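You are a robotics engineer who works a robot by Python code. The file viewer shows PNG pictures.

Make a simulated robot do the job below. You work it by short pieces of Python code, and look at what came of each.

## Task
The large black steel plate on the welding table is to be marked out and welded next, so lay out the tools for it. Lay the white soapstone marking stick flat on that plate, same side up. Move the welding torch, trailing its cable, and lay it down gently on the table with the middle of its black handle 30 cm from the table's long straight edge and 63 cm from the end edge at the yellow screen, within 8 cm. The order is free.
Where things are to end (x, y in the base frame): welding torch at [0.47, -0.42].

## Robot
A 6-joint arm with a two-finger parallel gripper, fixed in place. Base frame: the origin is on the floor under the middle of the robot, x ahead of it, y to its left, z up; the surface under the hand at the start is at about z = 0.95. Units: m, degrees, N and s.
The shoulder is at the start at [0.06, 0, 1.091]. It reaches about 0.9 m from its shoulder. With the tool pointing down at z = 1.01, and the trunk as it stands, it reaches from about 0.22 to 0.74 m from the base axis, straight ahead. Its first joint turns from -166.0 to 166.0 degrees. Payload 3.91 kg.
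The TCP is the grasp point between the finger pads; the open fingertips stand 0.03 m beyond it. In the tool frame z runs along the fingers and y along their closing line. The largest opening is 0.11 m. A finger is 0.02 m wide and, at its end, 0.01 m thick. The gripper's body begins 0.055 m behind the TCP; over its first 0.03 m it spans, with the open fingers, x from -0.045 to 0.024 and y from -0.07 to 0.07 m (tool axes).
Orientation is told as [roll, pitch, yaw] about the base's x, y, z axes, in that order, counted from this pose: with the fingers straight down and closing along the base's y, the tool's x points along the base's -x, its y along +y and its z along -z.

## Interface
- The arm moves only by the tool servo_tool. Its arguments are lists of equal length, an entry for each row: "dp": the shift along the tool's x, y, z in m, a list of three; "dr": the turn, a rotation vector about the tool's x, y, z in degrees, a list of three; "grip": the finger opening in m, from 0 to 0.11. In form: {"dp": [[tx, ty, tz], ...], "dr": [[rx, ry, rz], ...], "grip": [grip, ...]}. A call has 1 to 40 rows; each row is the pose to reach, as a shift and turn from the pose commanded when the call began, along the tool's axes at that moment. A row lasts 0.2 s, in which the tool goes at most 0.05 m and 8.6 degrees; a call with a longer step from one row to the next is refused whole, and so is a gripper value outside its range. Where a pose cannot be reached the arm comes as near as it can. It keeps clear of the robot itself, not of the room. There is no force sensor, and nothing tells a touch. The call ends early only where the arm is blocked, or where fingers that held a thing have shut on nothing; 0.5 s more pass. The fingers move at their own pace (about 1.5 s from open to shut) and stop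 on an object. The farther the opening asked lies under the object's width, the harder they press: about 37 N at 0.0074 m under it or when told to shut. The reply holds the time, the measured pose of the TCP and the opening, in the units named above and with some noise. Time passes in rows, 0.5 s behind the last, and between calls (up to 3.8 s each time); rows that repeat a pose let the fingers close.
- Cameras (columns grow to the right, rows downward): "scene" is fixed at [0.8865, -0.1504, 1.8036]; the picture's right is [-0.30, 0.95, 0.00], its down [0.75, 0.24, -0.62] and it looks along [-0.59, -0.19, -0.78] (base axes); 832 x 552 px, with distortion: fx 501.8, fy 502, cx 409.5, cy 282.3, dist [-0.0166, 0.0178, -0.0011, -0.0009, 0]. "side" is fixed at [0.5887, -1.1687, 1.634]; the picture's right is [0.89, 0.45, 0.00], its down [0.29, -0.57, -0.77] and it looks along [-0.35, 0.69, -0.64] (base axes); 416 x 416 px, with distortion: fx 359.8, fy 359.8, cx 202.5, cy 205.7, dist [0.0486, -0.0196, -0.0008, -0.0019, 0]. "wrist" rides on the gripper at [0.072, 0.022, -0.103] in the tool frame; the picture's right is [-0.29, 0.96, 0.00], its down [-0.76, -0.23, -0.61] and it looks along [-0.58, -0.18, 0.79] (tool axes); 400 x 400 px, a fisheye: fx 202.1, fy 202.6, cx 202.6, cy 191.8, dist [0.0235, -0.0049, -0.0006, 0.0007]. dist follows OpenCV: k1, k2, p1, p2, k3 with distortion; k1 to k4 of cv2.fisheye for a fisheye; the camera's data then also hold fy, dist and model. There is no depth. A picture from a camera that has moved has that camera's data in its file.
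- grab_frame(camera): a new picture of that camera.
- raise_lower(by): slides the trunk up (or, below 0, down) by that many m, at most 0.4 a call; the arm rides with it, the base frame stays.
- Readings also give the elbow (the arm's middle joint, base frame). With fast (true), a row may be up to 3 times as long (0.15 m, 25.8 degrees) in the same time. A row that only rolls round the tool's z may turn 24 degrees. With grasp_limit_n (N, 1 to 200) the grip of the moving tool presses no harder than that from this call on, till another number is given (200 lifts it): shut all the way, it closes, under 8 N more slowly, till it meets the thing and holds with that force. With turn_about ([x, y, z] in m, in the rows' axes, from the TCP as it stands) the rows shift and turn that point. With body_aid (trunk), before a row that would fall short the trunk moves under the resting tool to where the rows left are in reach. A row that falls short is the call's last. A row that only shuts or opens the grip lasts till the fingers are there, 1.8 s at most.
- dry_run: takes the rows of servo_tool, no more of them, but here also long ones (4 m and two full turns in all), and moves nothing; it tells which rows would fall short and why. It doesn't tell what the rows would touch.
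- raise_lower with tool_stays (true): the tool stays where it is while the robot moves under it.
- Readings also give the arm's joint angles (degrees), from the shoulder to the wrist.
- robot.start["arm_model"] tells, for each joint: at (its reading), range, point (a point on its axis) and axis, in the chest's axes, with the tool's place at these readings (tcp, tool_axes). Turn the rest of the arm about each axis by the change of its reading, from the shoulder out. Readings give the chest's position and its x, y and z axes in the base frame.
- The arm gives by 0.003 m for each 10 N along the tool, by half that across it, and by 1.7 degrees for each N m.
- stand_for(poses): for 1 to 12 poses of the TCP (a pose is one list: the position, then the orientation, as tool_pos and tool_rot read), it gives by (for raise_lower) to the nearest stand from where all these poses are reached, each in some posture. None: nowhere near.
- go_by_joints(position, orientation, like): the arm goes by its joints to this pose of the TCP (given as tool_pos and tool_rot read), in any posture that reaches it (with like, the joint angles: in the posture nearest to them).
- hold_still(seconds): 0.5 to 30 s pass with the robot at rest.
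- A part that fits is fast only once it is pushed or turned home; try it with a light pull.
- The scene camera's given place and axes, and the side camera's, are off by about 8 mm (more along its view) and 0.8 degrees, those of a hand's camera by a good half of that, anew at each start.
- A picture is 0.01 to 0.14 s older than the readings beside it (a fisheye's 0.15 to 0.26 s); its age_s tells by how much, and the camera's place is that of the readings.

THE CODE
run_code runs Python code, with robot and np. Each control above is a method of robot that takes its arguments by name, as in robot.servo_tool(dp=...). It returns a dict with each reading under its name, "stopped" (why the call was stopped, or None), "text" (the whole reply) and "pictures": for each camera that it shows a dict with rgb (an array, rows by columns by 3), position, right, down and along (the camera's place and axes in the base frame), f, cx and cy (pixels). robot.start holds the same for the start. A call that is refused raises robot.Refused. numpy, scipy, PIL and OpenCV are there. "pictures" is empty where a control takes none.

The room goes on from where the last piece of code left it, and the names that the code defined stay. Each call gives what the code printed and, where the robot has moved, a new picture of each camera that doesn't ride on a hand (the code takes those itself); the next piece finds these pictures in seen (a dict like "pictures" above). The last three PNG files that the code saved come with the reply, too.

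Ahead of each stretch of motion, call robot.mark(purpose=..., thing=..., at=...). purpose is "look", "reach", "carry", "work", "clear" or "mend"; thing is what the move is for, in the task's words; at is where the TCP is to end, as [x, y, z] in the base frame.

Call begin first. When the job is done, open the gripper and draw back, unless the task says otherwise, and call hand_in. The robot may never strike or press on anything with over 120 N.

Request:
begin()

```text
The code runs in /workdir/runs/start0.
time: 0.0
tool_pos: [0.3803, -0.2778, 1.162]
tool_rot: [0.0, 0.0, 0.0]
opening: 0.1099
joint angles: [41.0, 19.7, 0.0, 78.3, 0.0, 82.0, -41.0]
elbow: [0.1319, -0.0609, 1.4446]
trunk travel left (down, up): [-0.531, 0.059]
chest position: [0.0006, 0.0004, 1.0911]
chest axes: [[1.0, 0.0002, -0.0004], [-0.0002, 1.0, 0.0001], [0.0004, -0.0001, 1.0]]
at 0 s; pictures: scene, side
```

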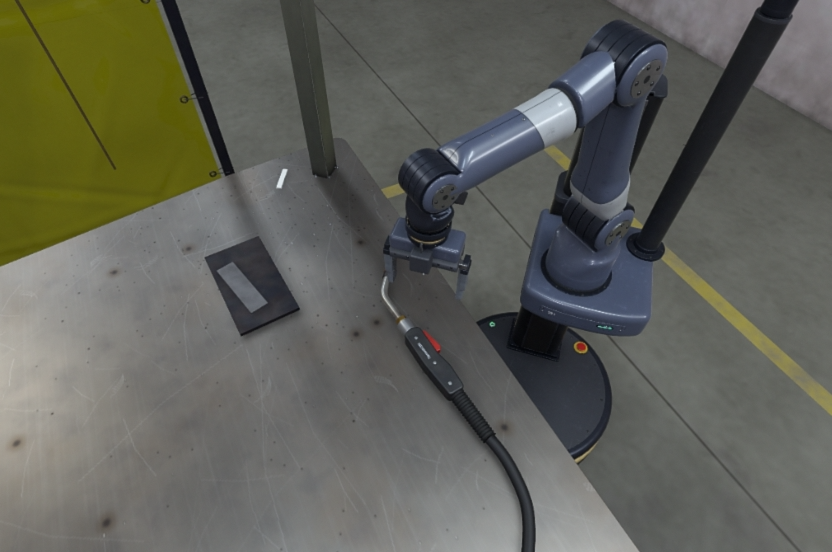

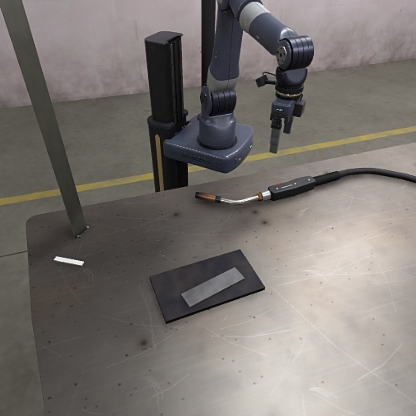

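```python
import cv2, json
from PIL import Image
print(robot.start.keys())
print(robot.start['text'])
print(robot.start['arm_model'])
P={}
for c in ['scene','side','wrist']:
    r=robot.grab_frame(camera=c)
    p=r['pictures'][c]; P[c]=p
    print({k:v for k,v in p.items() if k!='rgb'})
    im=Image.fromarray(p['rgb']); im.resize((im.width*2,im.height*2),Image.LANCZOS).save(c+'0.png')
```

```text
dict_keys(['stopped', 'text', 'time', 'tool_pos', 'tool_rot', 'opening', 'joint angles', 'elbow', 'trunk travel left (down, up)', 'chest position', 'chest axes', 'pictures', 'arm_model'])
time: 0.0
tool_pos: [0.3803, -0.2778, 1.162]
tool_rot: [0.0, 0.0, 0.0]
opening: 0.1099
joint angles: [41.0, 19.7, 0.0, 78.3, 0.0, 82.0, -41.0]
elbow: [0.1319, -0.0609, 1.4446]
trunk travel left (down, up): [-0.531, 0.059]
chest position: [0.0006, 0.0004, 1.0911]
chest axes: [[1.0, 0.0002, -0.0004], [-0.0002, 1.0, 0.0001], [0.0004, -0.0001, 1.0]]
{'at': [40.99, 19.66, 0.0, 78.32, 0.0, 82.02, -41.0], 'range': [[-164.0, 164.0], [-84.0, 118.0], [0.0, 0.0], [2.0, 152.0], [-164.0, 164.0], [-115.0, 115.0], [-172.0, 172.0]], 'point': [[0.0597, 0.0001, -0.1654], [0.0596, 0.0001, 0.0002], [0.0873, -0.0239, 0.103], [0.1306, -0.0616, 0.3531], [0.2078, -0.1287, 0.3085], [0.3786, -0.2772, 0.2769], [0.3786, -0.2772, 0.2069]], 'axis': [[0.0004, -0.0001, -1.0], [0.656, 0.7548, 0.0001], [0.0, 0.0, 0.0], [0.656, 0.7548, 0.0001], [0.7475, -0.6496, -0.1385], [0.656, 0.7548, 0.0001], [0.0003, -0.0001, -1.0]], 'slides': [False, False, False, False, False, False, False], 'tcp': [0.3787, -0.2772, 0.0719], 'tool_axes': [[-1.0, -0.0002, -0.0003], [-0.0002, 1.0, -0.0001], [0.0003, -0.0001, -1.0]]}
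{'position': array([ 0.8865, -0.1504,  1.8036]), 'right': array([-0.3047,  0.9524,  0.    ]), 'down': array([ 0.7473,  0.2391, -0.62  ]), 'along': array([-0.5905, -0.1889, -0.7846]), 'f': 501.8, 'cx': 409.5, 'cy': 282.3, 'fy': 502.0, 'dist': array([-0.0166,  0.0178, -0.0011, -0.0009,  0.    ]), 'model': 'radial', 'age_s': 0.086}
{'position': array([ 0.5887, -1.1687,  1.634 ]), 'right': array([0.8908, 0.4544, 0.    ]), 'down': array([ 0.2886, -0.5658, -0.7724]), 'along': array([-0.351 ,  0.6881, -0.6351]), 'f': 359.8, 'cx': 202.5, 'cy': 205.7, 'fy': 359.8, 'dist': array([ 0.0486, -0.0196, -0.0008, -0.0019,  0.    ]), 'model': 'radial', 'age_s': 0.055}
{'position': array([ 0.3063, -0.254 ,  1.2641]), 'right': array([ 2.904e-01,  9.569e-01, -6.000e-04]), 'down': array([ 0.7597, -0.2301,  0.6081]), 'along': array([ 0.5817, -0.1771, -0.7938]), 'f': 202.1, 'cx': 202.6, 'cy': 191.8, 'fy': 202.6, 'dist': array([ 0.0235, -0.0049, -0.0006,  0.0007]), 'model': 'fisheye', 'age_s': 0.177}
at 0 s; pictures: scene0.png, side0.png, wrist0.png
```

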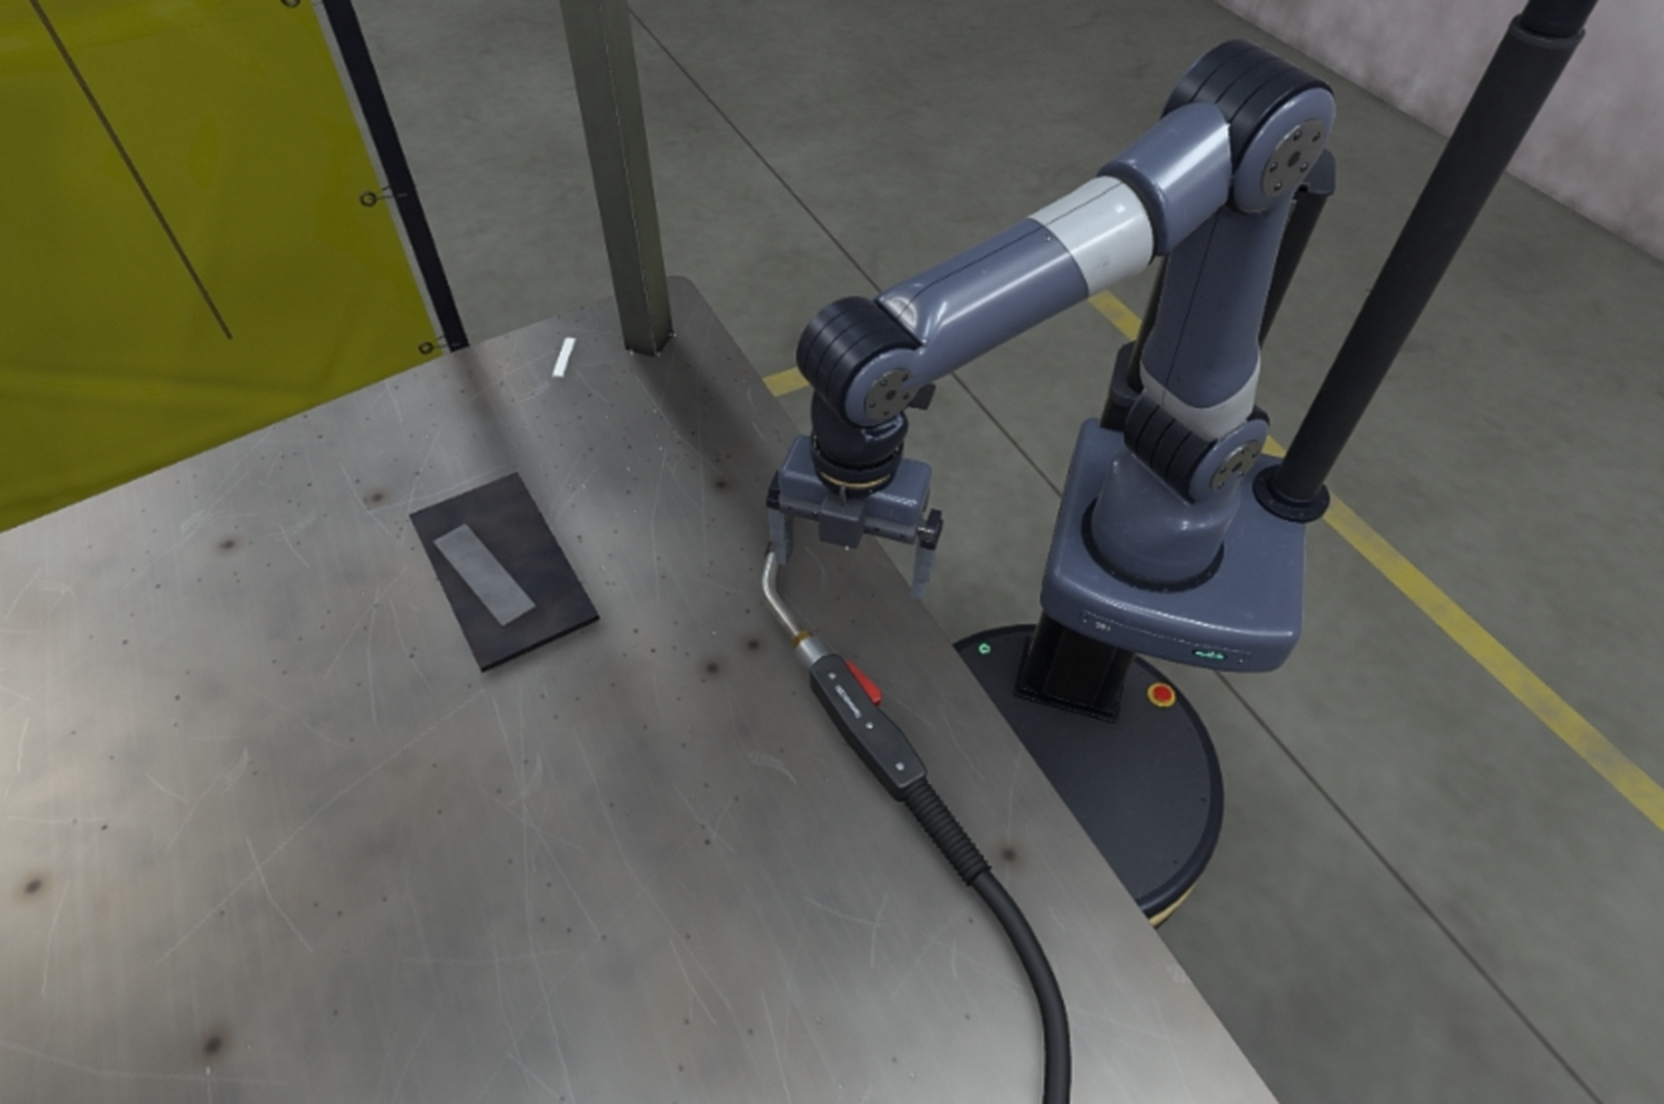

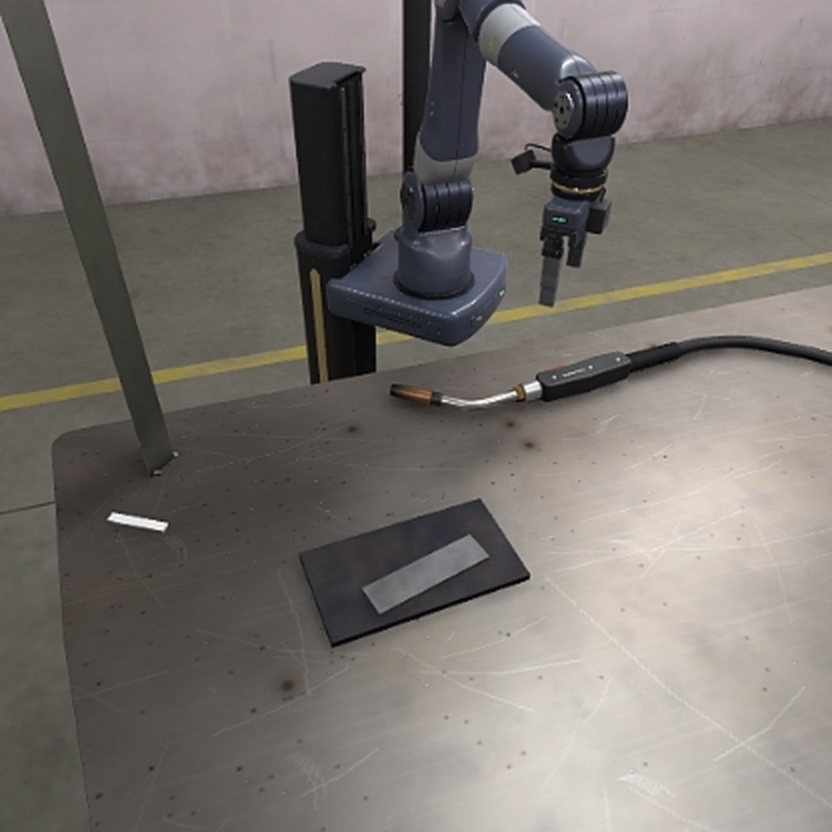

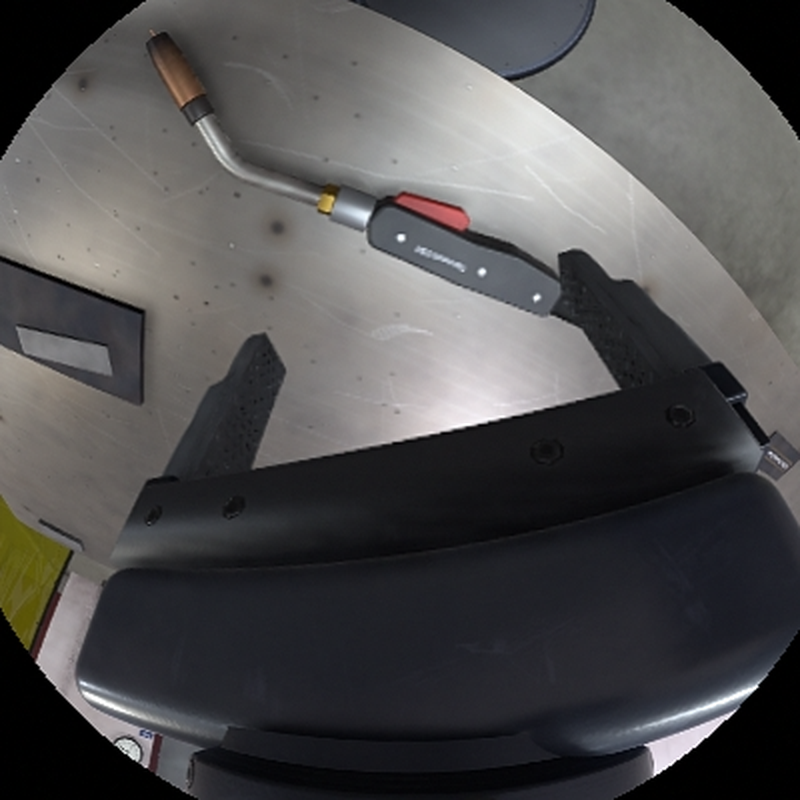

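```python
def Kof(p): return np.array([[p['f'],0,p['cx']],[0,p.get('fy',p['f']),p['cy']],[0,0,1.]])
def Rof(p):
    R=np.stack([p['right'],p['down'],p['along']],1).astype(float)
    U,S,Vt=np.linalg.svd(R); return U@Vt
def ray(p,uv):
    uv=np.array(uv,float).reshape(-1,1,2)
    if p.get('model')=='fisheye': n=cv2.fisheye.undistortPoints(uv,Kof(p),np.array(p['dist'],float))
    else: n=cv2.undistortPoints(uv,Kof(p),np.array(p['dist'],float))
    n=n.reshape(-1,2); d=np.c_[n,np.ones(len(n))]@Rof(p).T
    return (d/np.linalg.norm(d,axis=1,keepdims=True)).squeeze()
def onz(p,uv,z):
    d=np.atleast_2d(ray(p,uv)); o=np.array(p['position'])
    return (o+d*((z-o[2])/d[:,2:3])).squeeze()
def proj(p,X):
    X=np.atleast_2d(np.array(X,float)); c=(X-p['position'])@Rof(p)
    if p.get('model')=='fisheye':
        u,_=cv2.fisheye.projectPoints(c.reshape(-1,1,3),np.zeros(3),np.zeros(3),Kof(p),np.array(p['dist'],float))
    else: u,_=cv2.projectPoints(c.reshape(-1,1,3),np.zeros(3),np.zeros(3),Kof(p),np.array(p['dist'],float))
    return u.reshape(-1,2).squeeze()
def tri(obs):
    A=np.zeros((3,3));b=np.zeros(3);L=[]
    for p,uv in obs:
        d=ray(p,uv);M=np.eye(3)-np.outer(d,d);A+=M;b+=M@p['position'];L.append((M,p['position']))
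    X=np.linalg.solve(A,b)
    return X,[round(float(np.linalg.norm(M@(X-o))),4) for M,o in L]
def crop(p,box,s,name,grid=10):
    from PIL import ImageDraw
    x0,y0,x1,y1=box
    im=Image.fromarray(np.asarray(p['rgb'] if isinstance(p,dict) else p).astype(np.uint8)).crop(box).resize(((x1-x0)*s,(y1-y0)*s),Image.BICUBIC)
    d=ImageDraw.Draw(im)
    for x in range((x0//grid+1)*grid,x1,grid):
        X=(x-x0+.5)*s; d.line([X,0,X,6],fill=(255,255,0)); d.text((X-8,8),str(x),fill=(255,255,0))
    for y in range((y0//grid+1)*grid,y1,grid):
        Y=(y-y0+.5)*s; d.line([0,Y,6,Y],fill=(255,255,0)); d.text((8,Y-5),str(y),fill=(255,255,0))
    im.save(name)
def avg(c,n=6):
    ps=[robot.grab_frame(camera=c)['pictures'][c] for i in range(n)]
    p=dict(ps[-1]); p['rgb']=np.mean([q['rgb'] for q in ps],0).round().astype(np.uint8)
    for k in ['position','right','down','along']: p[k]=np.mean([q[k] for q in ps],0)
    return p
P={c:avg(c) for c in ['scene','side','wrist']}
crop(P['scene'],(190,150,320,350),6,'a.png')
crop(P['side'],(40,220,280,340),5,'b.png')
crop(P['scene'],(360,260,520,460),5,'c.png')
```

```text
at 0 s; pictures: a.png, b.png, c.png
```

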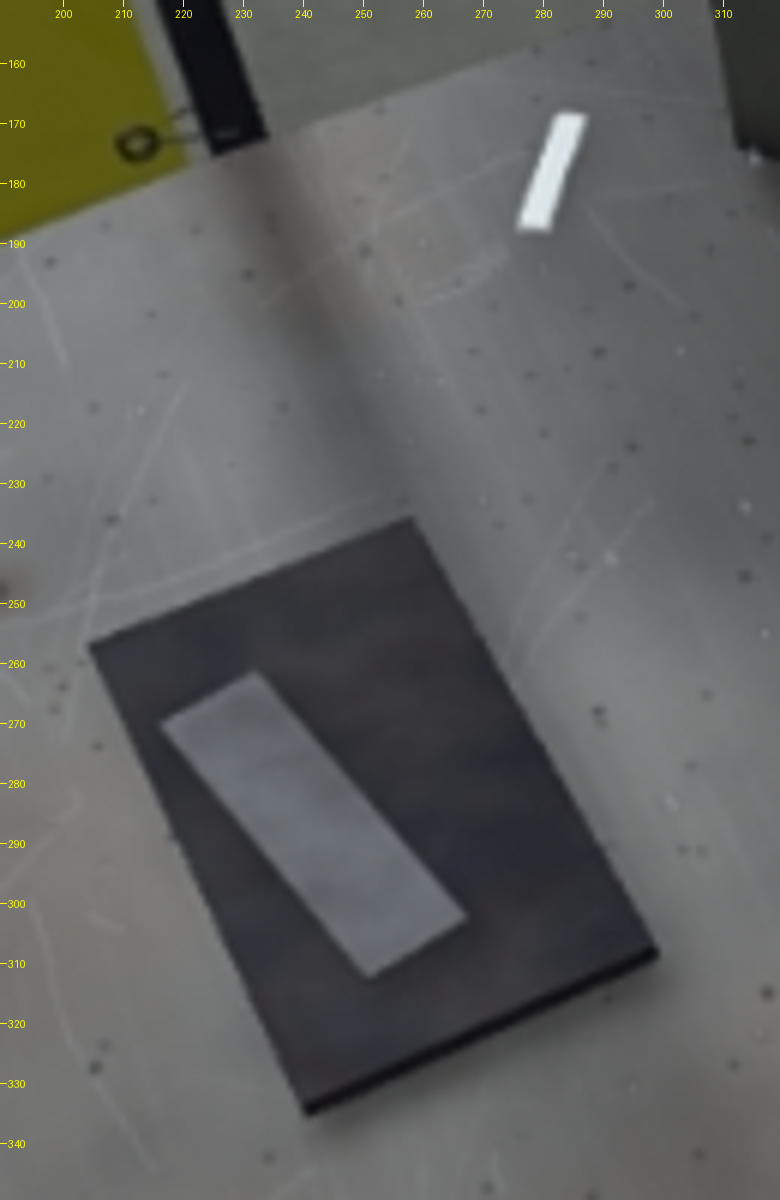

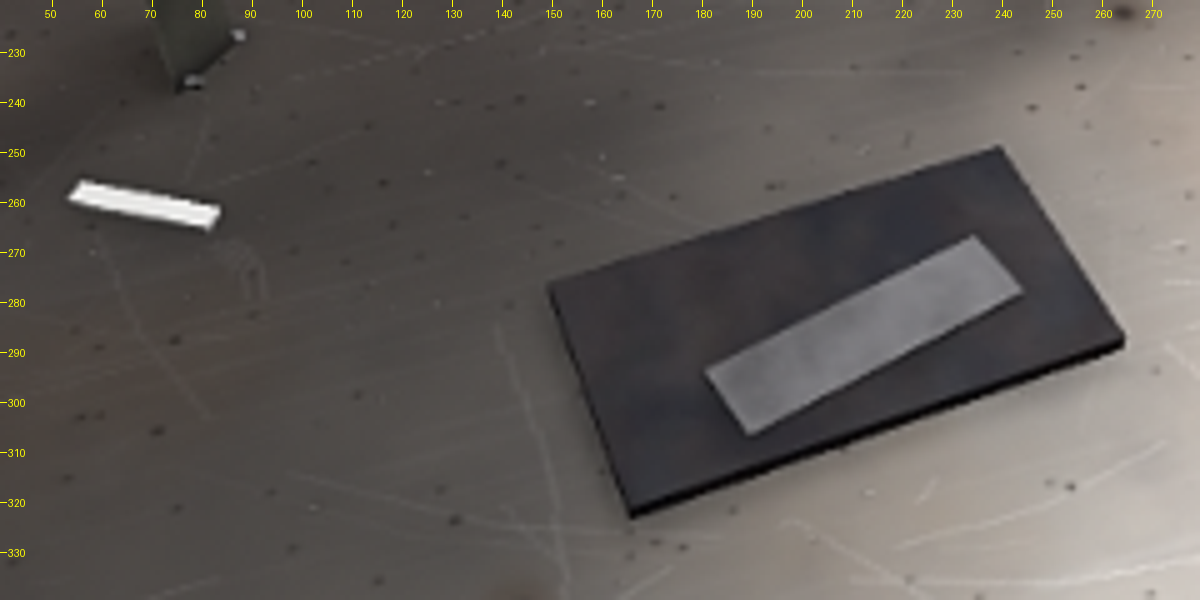

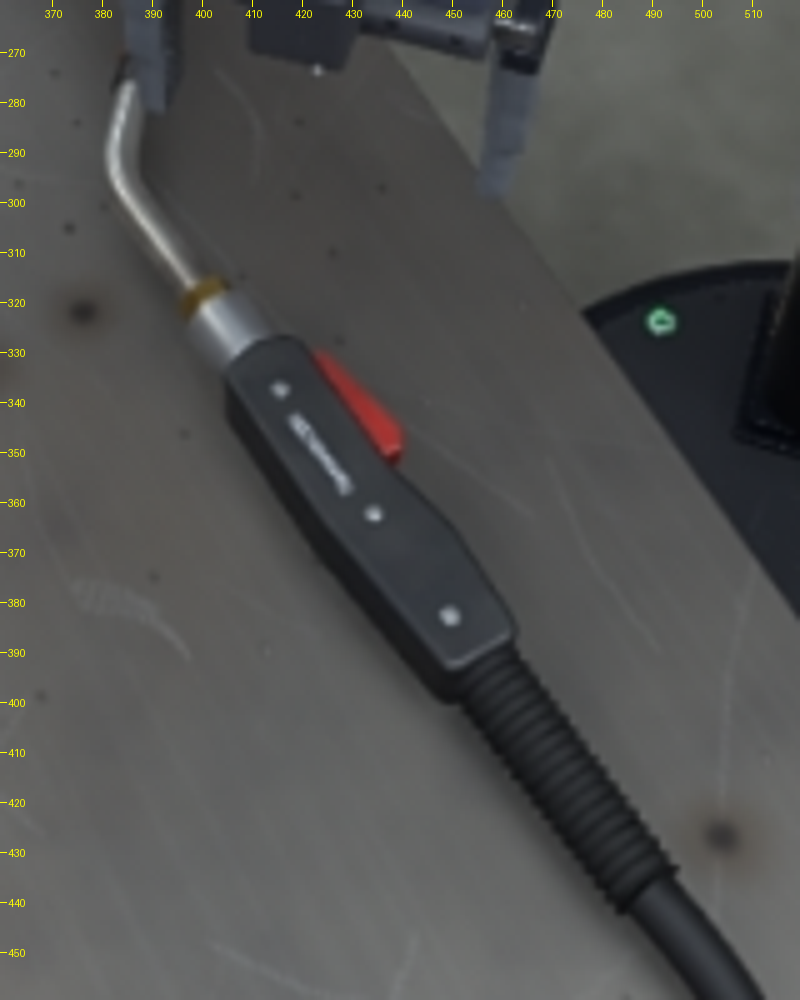

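```python
crop(P['wrist'],(0,0,160,220),5,'a.png')
crop(P['wrist'],(110,60,350,220),5,'b.png')
crop(P['side'],(160,110,360,240),6,'c.png')
```

```text
at 0 s; pictures: a.png, b.png, c.png
```

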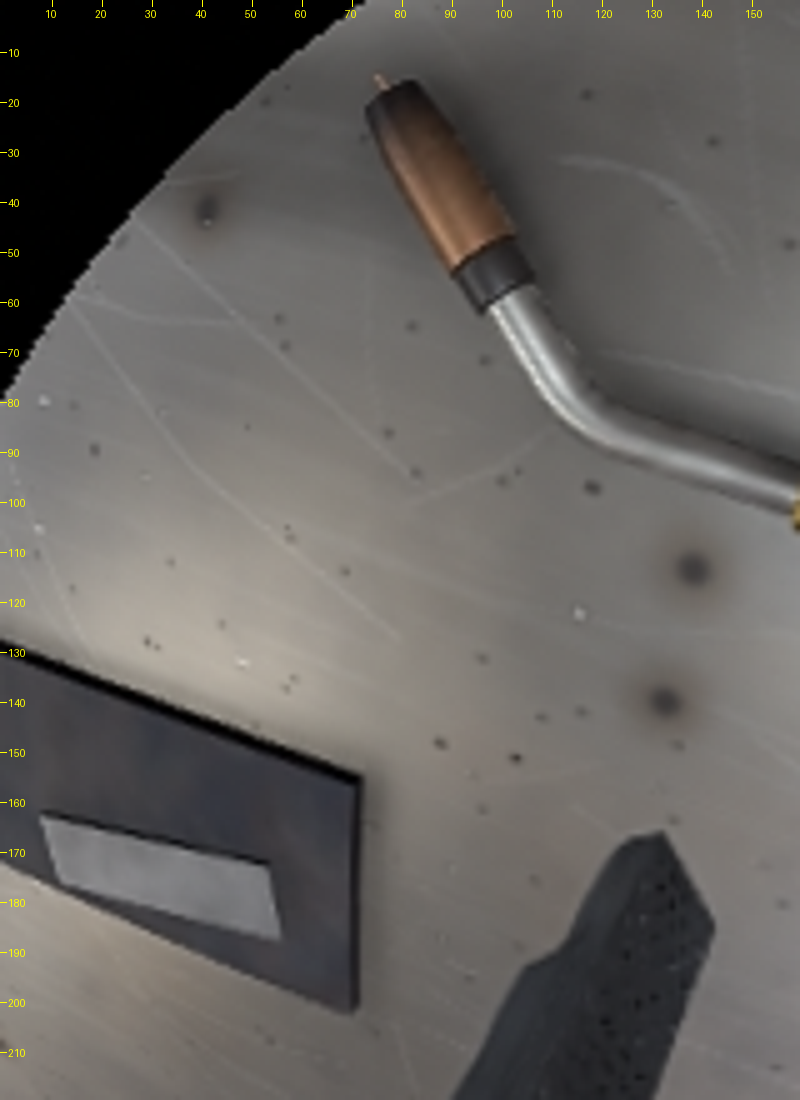

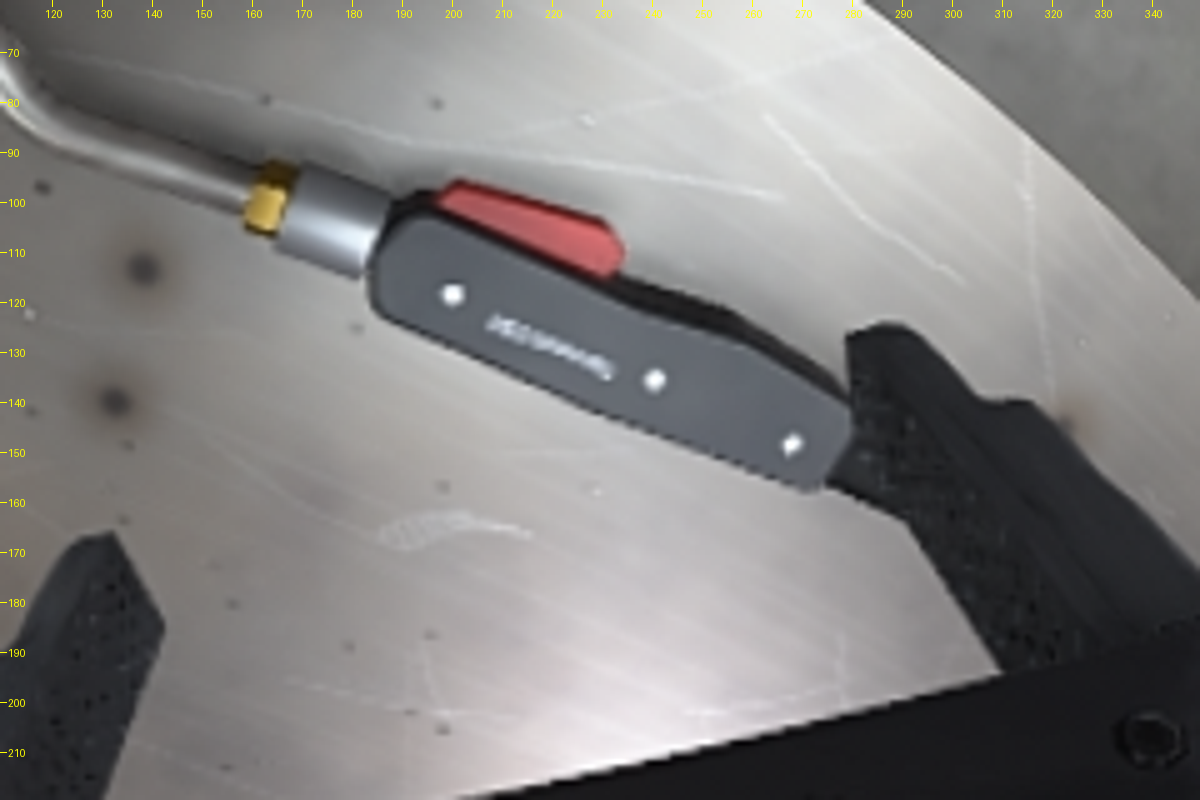

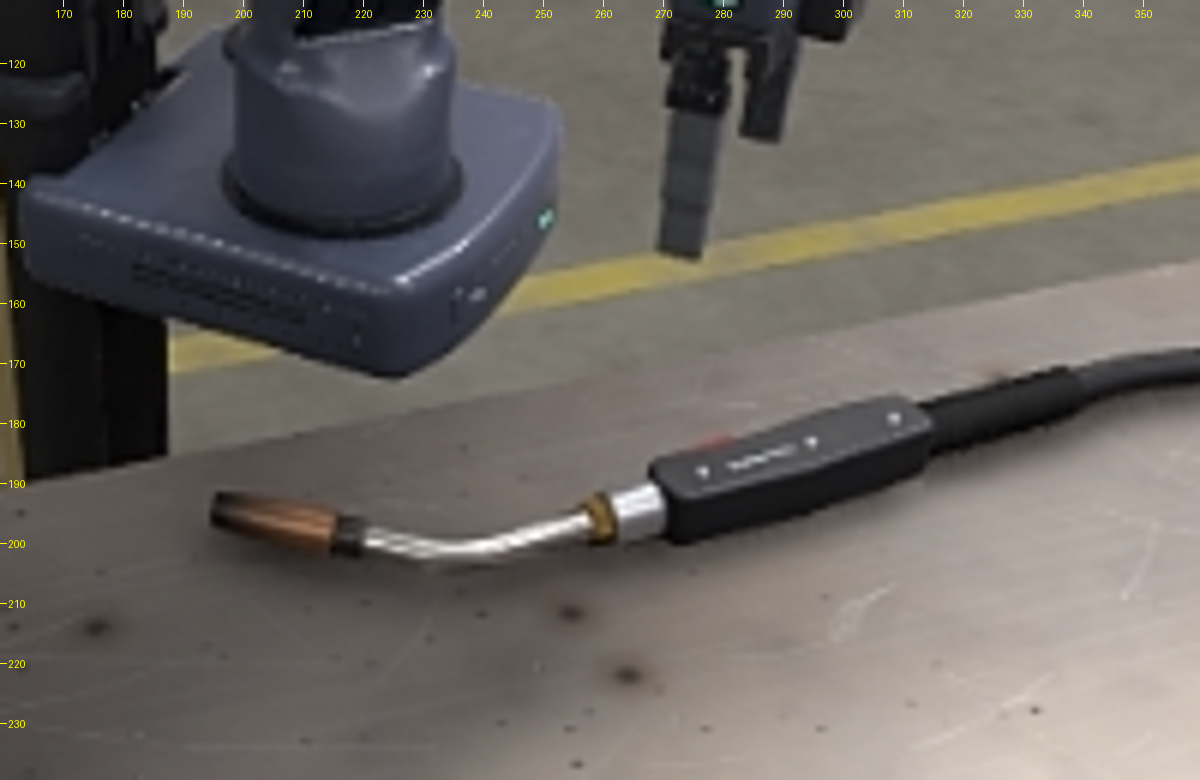

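```python
def blob(p,uv,r=4,dark=True):
    g=np.asarray(p['rgb'],float).mean(2); u,v=uv
    for it in range(3):
        ui,vi=int(round(u)),int(round(v))
        w=g[vi-r:vi+r+1,ui-r:ui+r+1]; w=-w if dark else w
        w=w-(np.median(w)+0.35*(w.max()-np.median(w))); w=np.clip(w,0,None)
        yy,xx=np.mgrid[vi-r:vi+r+1,ui-r:ui+r+1]
        u,v=(w*xx).sum()/w.sum(),(w*yy).sum()/w.sum()
    return (round(float(u),2),round(float(v),2))
S,D,W=P['scene'],P['side'],P['wrist']
pts={
'burn1':dict(scene=blob(S,(376,322),5),side=blob(D,(254.5,211.5)),w0=blob(W,(138,113),6)),
'burn2':dict(scene=blob(S,(356,333.5),5),side=blob(D,(264,222)),w0=blob(W,(132.5,140),6)),
'burn3':dict(scene=blob(S,(360,242),5),side=blob(D,(175.5,214)),w0=blob(W,(41,41.5),6)),
'burn4':dict(scene=blob(S,(188,248.5),5),side=blob(D,(143.5,342.5))),
'scr1':dict(scene=blob(S,(415.5,337),3,False),side=blob(D,(276.5,188),2,False),w0=blob(W,(200,118.5),4,False)),
'scr2':dict(scene=blob(S,(434.3,362.3),3,False),side=blob(D,(294.7,183),2,False),w0=blob(W,(240.5,135.5),4,False)),
'scr3':dict(scene=blob(S,(449.5,382.6),3,False),side=blob(D,(308.5,179),2,False),w0=blob(W,(268,148),4,False)),
'pA':dict(scene=(204.2,257.0),side=(165.5,321.5)),
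'pB':dict(scene=(258,235.5),side=(149,276.3)),
'pC':dict(scene=(299,306.8),side=(239.7,248.6),w0=(71.2,156.5)),
'pD':dict(scene=(239.8,333.3),side=(264.5,286.6),w0=(70,202.3)),
'sA':dict(scene=(216,270),side=(189.5,306.8),w0=(11.5,176)),
'sB':dict(scene=(232,261),side=(180.3,293.8),w0=(7.5,162.3)),
'sC':dict(scene=(267.5,302.2),side=(234.5,266.3),w0=(53.3,172.3)),
'sD':dict(scene=(251,312.6),side=(244,277.8),w0=(55.8,187.7)),
'soap':dict(scene=blob(S,(281.5,178),14,False),side=blob(D,(68.5,260.5),18,False)),
}
cams={'scene':S,'side':D,'w0':W}
for k,o in pts.items():
    X,e=tri([(cams[c],uv) for c,uv in o.items()])
    print(k,o,X.round(4),e)
    print('     ',[onz(cams[c],uv,X[2]).round(3)[:2] for c,uv in o.items()])
for s in (1,-1):
  for dx in (-.01,.01):
    X=[0.3803+dx,-0.2778+s*0.055,1.132]
    print(s,dx,proj(S,X),proj(D,X),proj(W,X))
print('edges',onz(S,[(360,157),(477,322),(575,460),(638,550),(0,266),(150,206),(300,147)],0.95).round(3))
print('post',onz(S,[(313,174),(327,177),(336,168)],0.95).round(3))
print('cable',onz(S,[(457,392),(490,440),(512,470),(526,505),(528,550)],0.962).round(3), onz(D,[(340,173),(370,170),(415,178)],0.962).round(3))
```

```text
burn1 {'scene': (376.26, 321.96), 'side': (254.58, 211.73), 'w0': (138.18, 113.44)} [ 0.3586 -0.3837  0.9469] [0.0067, 0.0028, 0.0057]
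      [array([ 0.361, -0.39 ]), array([ 0.358, -0.38 ]), array([ 0.355, -0.378])]
burn2 {'scene': (355.91, 333.68), 'side': (264.12, 222.08), 'w0': (132.57, 139.98)} [ 0.3985 -0.4135  0.9466] [0.006, 0.0027, 0.0052]
      [array([ 0.4  , -0.419]), array([ 0.399, -0.41 ]), array([ 0.395, -0.409])]
burn3 {'scene': (360.15, 241.81), 'side': (175.6, 214.16), 'w0': (41.11, 40.95)} [ 0.1566 -0.4976  0.9462] [0.0071, 0.0027, 0.006]
      [array([ 0.162, -0.503]), array([ 0.156, -0.494]), array([ 0.152, -0.494])]
burn4 {'scene': (188.22, 248.35), 'side': (143.23, 342.38)} [ 0.3019 -0.8719  0.9471] [0.0005, 0.0005]
      [array([ 0.303, -0.872]), array([ 0.301, -0.872])]
scr1 {'scene': (415.66, 337.53), 'side': (276.76, 188.04), 'w0': (200.09, 118.35)} [ 0.3903 -0.2884  0.9816] [0.0079, 0.0024, 0.007]
      [array([ 0.393, -0.296]), array([ 0.391, -0.285]), array([ 0.387, -0.282])]
scr2 {'scene': (434.36, 362.56), 'side': (294.81, 183.0), 'w0': (240.58, 135.44)} [ 0.4318 -0.2387  0.9823] [0.0083, 0.0019, 0.0075]
      [array([ 0.435, -0.246]), array([ 0.432, -0.235]), array([ 0.428, -0.232])]
scr3 {'scene': (449.51, 382.93), 'side': (308.64, 179.09), 'w0': (267.88, 148.37)} [ 0.464  -0.2008  0.9836] [0.0086, 0.0022, 0.008]
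      [array([ 0.467, -0.209]), array([ 0.465, -0.198]), array([ 0.46 , -0.194])]
pA {'scene': (204.2, 257.0), 'side': (165.5, 321.5)} [ 0.3204 -0.8151  0.9562] [0.0001, 0.0001]
      [array([ 0.32 , -0.815]), array([ 0.32 , -0.815])]
pB {'scene': (258, 235.5), 'side': (149, 276.3)} [ 0.2238 -0.731   0.9582] [0.0015, 0.0015]
      [array([ 0.226, -0.731]), array([ 0.222, -0.73 ])]
pC {'scene': (299, 306.8), 'side': (239.7, 248.6), 'w0': (71.2, 156.5)} [ 0.3787 -0.5485  0.9547] [0.0049, 0.0026, 0.0044]
      [array([ 0.379, -0.554]), array([ 0.379, -0.545]), array([ 0.376, -0.543])]
pD {'scene': (239.8, 333.3), 'side': (264.5, 286.6), 'w0': (70, 202.3)} [ 0.4755 -0.634   0.955 ] [0.0033, 0.0025, 0.0034]
      [array([ 0.475, -0.638]), array([ 0.477, -0.632]), array([ 0.472, -0.63 ])]
sA {'scene': (216, 270), 'side': (189.5, 306.8), 'w0': (11.5, 176)} [ 0.3475 -0.7643  0.9601] [0.0024, 0.0028, 0.0035]
      [array([ 0.348, -0.767]), array([ 0.35 , -0.762]), array([ 0.344, -0.762])]
sB {'scene': (232, 261), 'side': (180.3, 293.8), 'w0': (7.5, 162.3)} [ 0.3131 -0.7438  0.96  ] [0.0032, 0.0025, 0.0036]
      [array([ 0.314, -0.747]), array([ 0.314, -0.742]), array([ 0.31 , -0.741])]
sC {'scene': (267.5, 302.2), 'side': (234.5, 266.3), 'w0': (53.3, 172.3)} [ 0.3912 -0.6141  0.96  ] [0.0042, 0.0028, 0.0041]
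      [array([ 0.392, -0.619]), array([ 0.392, -0.611]), array([ 0.388, -0.609])]
sD {'scene': (251, 312.6), 'side': (244, 277.8), 'w0': (55.8, 187.7)} [ 0.4253 -0.6357  0.9602] [0.0024, 0.002, 0.0027]
      [array([ 0.426, -0.638]), array([ 0.426, -0.634]), array([ 0.423, -0.633])]
soap {'scene': (281.38, 178.12), 'side': (68.66, 260.42)} [ 0.0168 -0.7761  0.9533] [0.0029, 0.0029]
      [array([ 0.021, -0.775]), array([ 0.013, -0.775])]
1 -0.01 [461.90022357 290.20070423] [283.63930258 133.04256877] [270.26170914 137.44075084]
1 0.01 [458.97460727 299.30898669] [290.39468867 134.53858369] [273.31278309 160.88648015]
-1 -0.01 [399.97575457 274.77805964] [271.30097284 150.61873686] [132.08188033 174.88748526]
-1 0.01 [396.26498936 283.45579038] [278.48235747 152.36434651] [142.89513968 193.70634973]
edges [[-0.126 -0.615  0.95 ]
 [ 0.3   -0.193  0.95 ]
 [ 0.525  0.029  0.95 ]
 [ 0.635  0.137  0.95 ]
 [ 0.479 -1.238  0.95 ]
 [ 0.211 -1.039  0.95 ]
 [-0.116 -0.788  0.95 ]]
post [[-0.023 -0.706  0.95 ]
 [-0.023 -0.666  0.95 ]
 [-0.063 -0.658  0.95 ]]
cable [[ 0.47  -0.193  0.962]
 [ 0.54  -0.116  0.962]
 [ 0.578 -0.071  0.962]
 [ 0.626 -0.039  0.962]
 [ 0.689 -0.026  0.962]] [[ 0.543 -0.085  0.962]
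 [ 0.628 -0.023  0.962]
 [ 0.76  -0.008  0.962]]
at 0 s; pictures: none, as the robot has not moved
```

```python
def gam(p,g=0.6): return (255*(np.asarray(p['rgb'])/255.)**g).astype(np.uint8)
crop(gam(S),(370,210,480,310),9,'a.png')
crop(gam(S),(265,130,355,200),11,'b.png')
crop(gam(D),(40,195,110,275),11,'c.png')
```

```text
at 0 s; pictures: a.png, b.png, c.png
```

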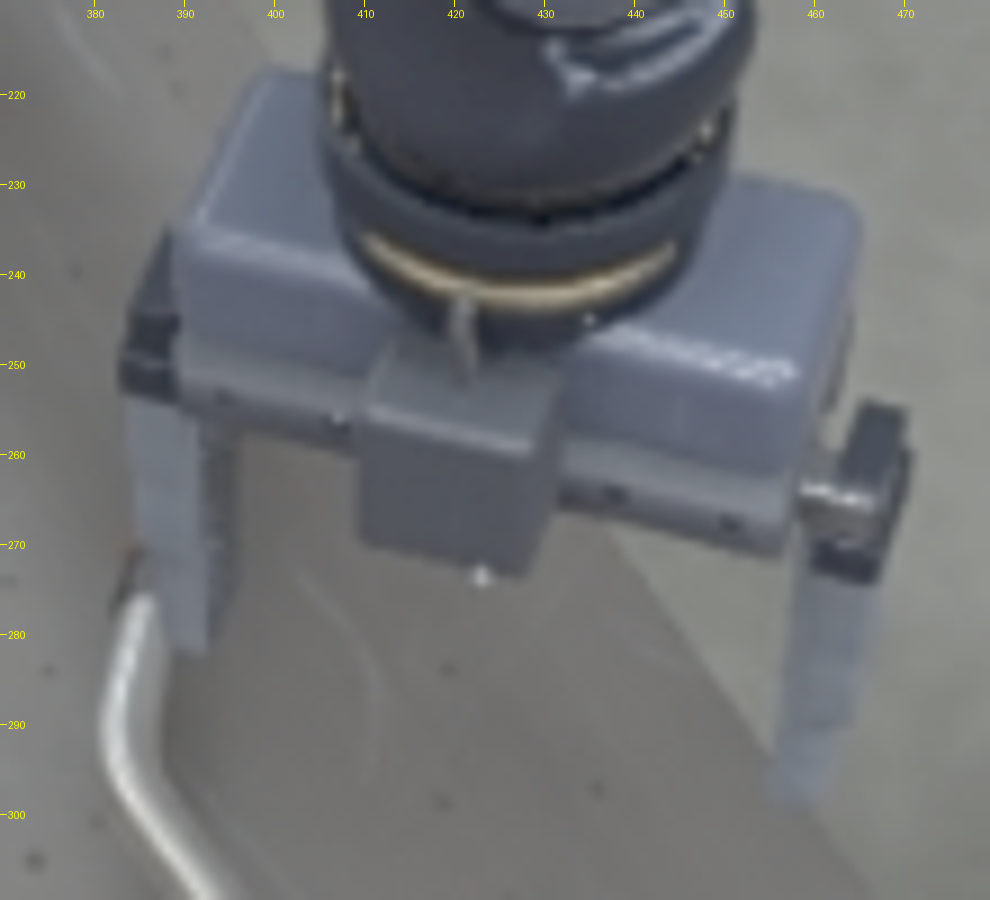

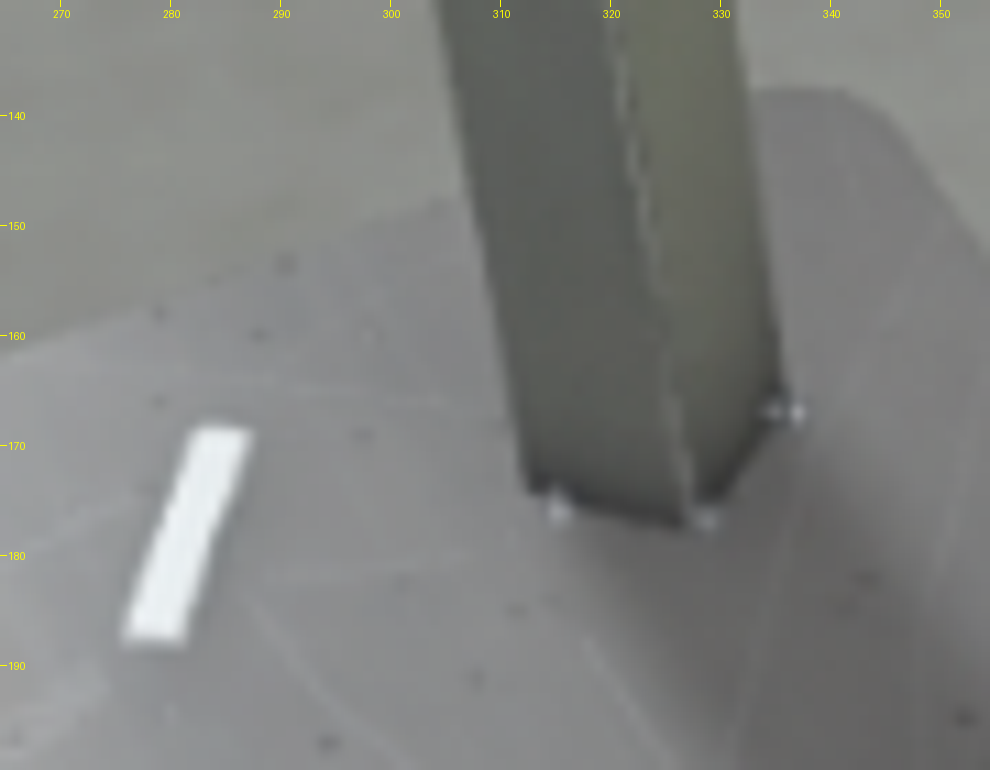

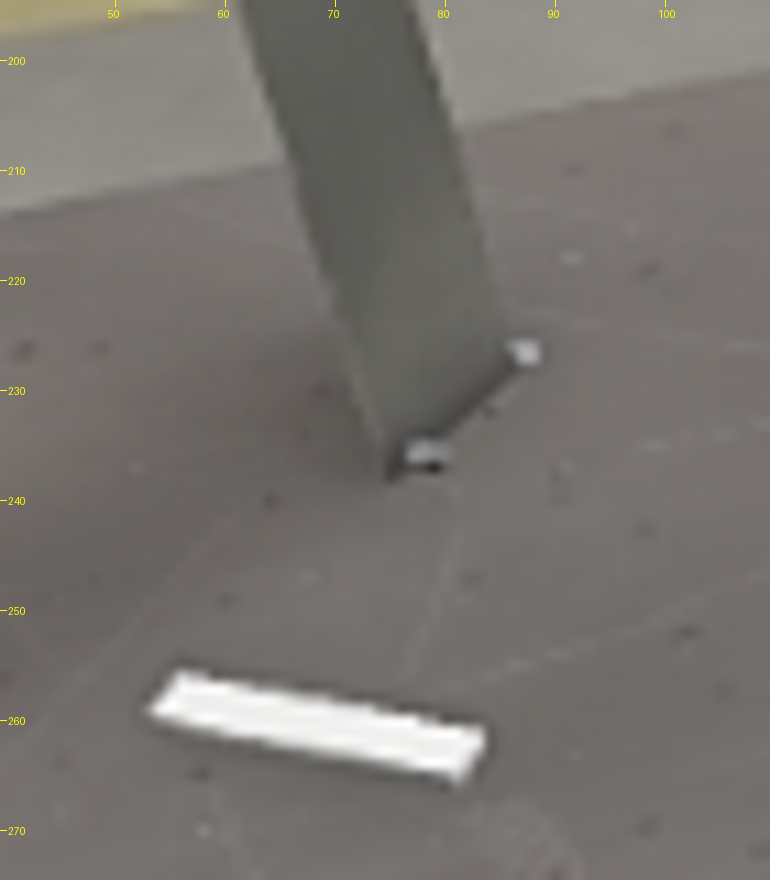

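```python
from scipy.spatial.transform import Rotation as Ro
from scipy.optimize import least_squares
R0=np.diag([-1.,1,-1])
def Rtool(rpy): return Ro.from_euler('xyz',rpy,degrees=True).as_matrix()@R0
def rpy_of(R): return Ro.from_matrix(R@R0.T).as_euler('xyz',degrees=True)
def corr(p,o):
    R=Rof(p); q=dict(p); q['position']=np.array(p['position'])+R@o[:3]
    R2=R@Ro.from_rotvec(o[3:6]).as_matrix(); q['right'],q['down'],q['along']=R2.T
    return q
T0=np.array([0.3803,-0.2778,1.162])
known=[('w0',(0.01,-0.055,0.03),(132,165.8)),('w0',(-0.01,-0.055,0.03),(142.6,185)),('w0',(0.01,0.055,0.03),(278.5,126)),
('scene',(-0.01,-0.055,0.03),(392.4,282.3)),('scene',(-0.01,0.055,0.03),(455,298)),
('side',(0.01,-0.063,0.03),(269,151.4)),('side',(-0.01,-0.063,0.03),(276.3,152.8))]
table=['burn1','burn2','burn3','burn4']; plate=['pA','pB','pC','pD']; strip=['sA','sB','sC','sD']
names=list(pts)
def unpack(x):
    C={'scene':corr(S,x[0:6]),'side':corr(D,x[6:12]),'w0':corr(W,x[12:18])}
    return C,x[18:22],x[22:].reshape(-1,3)
def res(x):
    C,z,X=unpack(x); r=[]
    sg=np.array([.006,.006,.012,.009,.009,.009])
    r+=list(x[0:6]/sg)+list(x[6:12]/sg)+list(x[12:18]/(sg*.6))+[z[3]/0.002]
    for i,k in enumerate(names):
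        for c,uv in pts[k].items(): r+=list((proj(C[c],X[i])-uv)/0.4)
        if k in table: r.append((X[i,2]-z[0])/0.0002)
        if k in plate: r.append((X[i,2]-z[1])/0.0002)
        if k in strip: r.append((X[i,2]-z[2])/0.0002)
    for c,t,uv in known: r+=list((proj(C[c],T0+R0@(np.array(t)+[0,0,z[3]]))-uv)/0.8)
    return np.array(r)
x0=np.r_[np.zeros(18),.95,.96,.96,0,np.concatenate([tri([(cams[c],uv) for c,uv in pts[k].items()])[0] for k in names])]
sol=least_squares(res,x0,x_scale=0.001); C,z,X=unpack(sol.x)
cov=np.linalg.inv(sol.jac.T@sol.jac); sd=np.sqrt(np.diag(cov))
np.set_printoptions(suppress=True,linewidth=160)
print(sol.cost,sol.x[:18].reshape(3,6).round(4),z,sd[18:22])
for k,x in zip(names,X): print(k,x.round(4))
print(sol.fun[-14:].round(1))
zt=z[0]
print('soap scene',onz(C['scene'],[(282.2,168.1),(287.6,168.5),(281.1,187.3),(275.7,187.1)],zt+0.005).round(4))
print('soap side',onz(C['side'],[(56,255.5),(84,260.7),(81.3,264.5),(53,258.7)],zt+0.005).round(4))
print('post',onz(C['scene'],[(312.2,174.3),(327.5,177.8),(336.5,166.5)],zt).round(4),onz(C['side'],[(74.7,238.5),(87,227.5)],zt).round(4))
print('torch tip',tri([(C['side'],(195.5,194.5)),(C['w0'],(77.5,18.5))]),'bend',tri([(C['side'],(235,201.5)),(C['w0'],(116,82))]))
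print('handle outline',onz(C['w0'],[(184,112),(186,122),(192,103),(232,116),(258,128),(280,143),(273,157),(229,141.5)],X[5,2]).round(4))
print('trigger',onz(C['w0'],[(201,95.5),(230,103),(234.5,109)],zt+0.025).round(4))
```

```text
10.723251570312327 [[ 0.0045  0.0016 -0.0082 -0.0008  0.0019 -0.0029]
 [ 0.0025 -0.003   0.014  -0.0046  0.0036 -0.0001]
 [-0.0027  0.0055  0.0094 -0.0034 -0.0012 -0.0014]] [0.94886986 0.95745544 0.96306762 0.00052901] [0.00259062 0.002564   0.0025396  0.00178837]
burn1 [ 0.3641 -0.3824  0.9489]
burn2 [ 0.4033 -0.4118  0.9489]
burn3 [ 0.1652 -0.4952  0.9489]
burn4 [ 0.3061 -0.865   0.9489]
scr1 [ 0.395  -0.2881  0.9822]
scr2 [ 0.4362 -0.2386  0.982 ]
scr3 [ 0.4681 -0.2007  0.9823]
pA [ 0.3242 -0.8088  0.9574]
pB [ 0.2274 -0.7249  0.9575]
pC [ 0.3839 -0.545   0.9575]
pD [ 0.4793 -0.6299  0.9575]
sA [ 0.3535 -0.7585  0.9631]
sB [ 0.3195 -0.7383  0.9631]
sC [ 0.3962 -0.61    0.963 ]
sD [ 0.4299 -0.6312  0.9631]
soap [ 0.0226 -0.769   0.9539]
[-0.1 -0.4  0.7  1.1 -0.7 -0.4  0.5 -0.  -0.3  0.2  0.1 -0.7  0.1 -0.2]
soap scene [[-0.0142 -0.7853  0.9539]
 [-0.0172 -0.771   0.9539]
 [ 0.0553 -0.7534  0.9539]
 [ 0.0589 -0.7669  0.9539]]
soap side [[-0.0169 -0.7705  0.9539]
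 [ 0.0562 -0.7529  0.9539]
 [ 0.0587 -0.7653  0.9539]
 [-0.0157 -0.7817  0.9539]]
post [[-0.021  -0.7026  0.9489]
 [-0.0205 -0.6588  0.9489]
 [-0.0703 -0.6544  0.9489]] [[-0.0219 -0.7006  0.9489]
 [-0.0218 -0.653   0.9489]]
torch tip (array([ 0.18254577, -0.40661246,  0.96568796]), [0.0011, 0.0011]) bend (array([ 0.30330492, -0.3872018 ,  0.96838473]), [0.0001, 0.0001])
handle outline [[ 0.3793 -0.3067  0.982 ]
 [ 0.3942 -0.3088  0.982 ]
 [ 0.3703 -0.2921  0.982 ]
 [ 0.4039 -0.2441  0.982 ]
 [ 0.4311 -0.2108  0.982 ]
 [ 0.4637 -0.1801  0.982 ]
 [ 0.4855 -0.1943  0.982 ]
 [ 0.4413 -0.2574  0.982 ]]
trigger [[ 0.3653 -0.2778  0.9739]
 [ 0.3868 -0.2418  0.9739]
 [ 0.3971 -0.2376  0.9739]]
at 0 s; pictures: none, as the robot has not moved
```

```python
from scipy.spatial.transform import Slerp
from scipy.interpolate import PchipInterpolator
r=robot.grab_frame(camera='wrist'); print({k:v for k,v in r.items() if k!='pictures'})
print(W['position'],Rof(W))
cmd={'p':np.array([0.3803,-0.2778,1.162]),'R':Rtool([0,0,0]),'g':0.11}
def path(wps,n,start=None,ease=True):
    # wps: list of (s in 0..1, pos, R, grip)
    st=start or cmd
    s=[0]+[w[0] for w in wps]
    Pp=np.array([st['p']]+[w[1] for w in wps],float)
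    rv=np.array([np.zeros(3)]+[Ro.from_matrix(st['R'].T@w[2]).as_rotvec() for w in wps])
    g=[st['g']]+[w[3] for w in wps]
    t=np.arange(1,n+1)/n
    if ease: t=0.5-0.5*np.cos(np.pi*t)
    f=lambda Y: PchipInterpolator(s,Y,axis=0)(t)
    return [(p,st['R']@Ro.from_rotvec(v).as_matrix(),float(np.clip(gg,0,0.11))) for p,v,gg in zip(f(Pp),f(rv),f(g))]
def rows(pl):
    return dict(dp=[(cmd['R'].T@(p-cmd['p'])).round(5).tolist() for p,R,g in pl],
                dr=[Ro.from_matrix(cmd['R'].T@R).as_rotvec(degrees=True).round(3).tolist() for p,R,g in pl],
                grip=[round(g,4) for p,R,g in pl])
def steps(pl):
    q=[(cmd['p'],cmd['R'],0)]+pl
    return max(np.linalg.norm(a[0]-b[0]) for a,b in zip(q,q[1:])),max(np.degrees(Ro.from_matrix(a[1].T@b[1]).magnitude()) for a,b in zip(q,q[1:]))
def go(pl,**kw):
    r=robot.servo_tool(**rows(pl),**kw)
    cmd.update(p=np.array(pl[-1][0]),R=pl[-1][1],g=pl[-1][2])
    print(r['text']); print('stopped',r['stopped'],'cmd',cmd['p'].round(4),rpy_of(cmd['R']).round(2))
    return r
a=np.array([np.cos(np.radians(50.1)),np.sin(np.radians(50.1)),0]); b=np.array([-a[1],a[0],0])
G=np.array([0.4362,-0.2386,0])+0.005*a+0.003*b
pl=path([(1,[G[0],G[1],1.05],Rtool([0,0,50]),0.075)],10)
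print(G,steps(pl)); print(robot.dry_run(**rows(pl))['text'])
for yaw,pit in [(14,0),(35,35),(45,28),(50,26),(60,23),(60,25)]:
    R=Rtool([0,pit,yaw]); tcp=np.array([0.021,-0.769,0.950])-R@np.array([-0.007,0,0.03])
    print(yaw,pit,R[:,2].round(2),tcp.round(3),robot.stand_for(poses=[list(tcp)+[0,pit,yaw]])['text'])
```

```text
{'stopped': None, 'text': 'taken', 'taken': ''}
[ 0.3063 -0.254   1.2641] [[ 0.29039401  0.75974925  0.58176662]
 [ 0.95690694 -0.23015116 -0.17708627]
 [-0.0006469   0.60812131 -0.79384385]]
[ 0.43710575 -0.23283983  0.        ] (np.float64(0.020609551797014226), np.float64(7.725424859373687))
every row is in reach
14 0 [ 0.  0. -1.] [ 0.014 -0.771  0.98 ] by: None
35 35 [-0.47 -0.33 -0.82] [ 0.03  -0.762  0.979] by: None
45 28 [-0.33 -0.33 -0.88] [ 0.027 -0.763  0.98 ] by: None
50 26 [-0.28 -0.34 -0.9 ] [ 0.025 -0.764  0.98 ] by: None
60 23 [-0.2  -0.34 -0.92] [ 0.024 -0.764  0.98 ] by: None
60 25 [-0.21 -0.37 -0.91] [ 0.024 -0.764  0.98 ] by: None
at 0 s; pictures: scene, side
```

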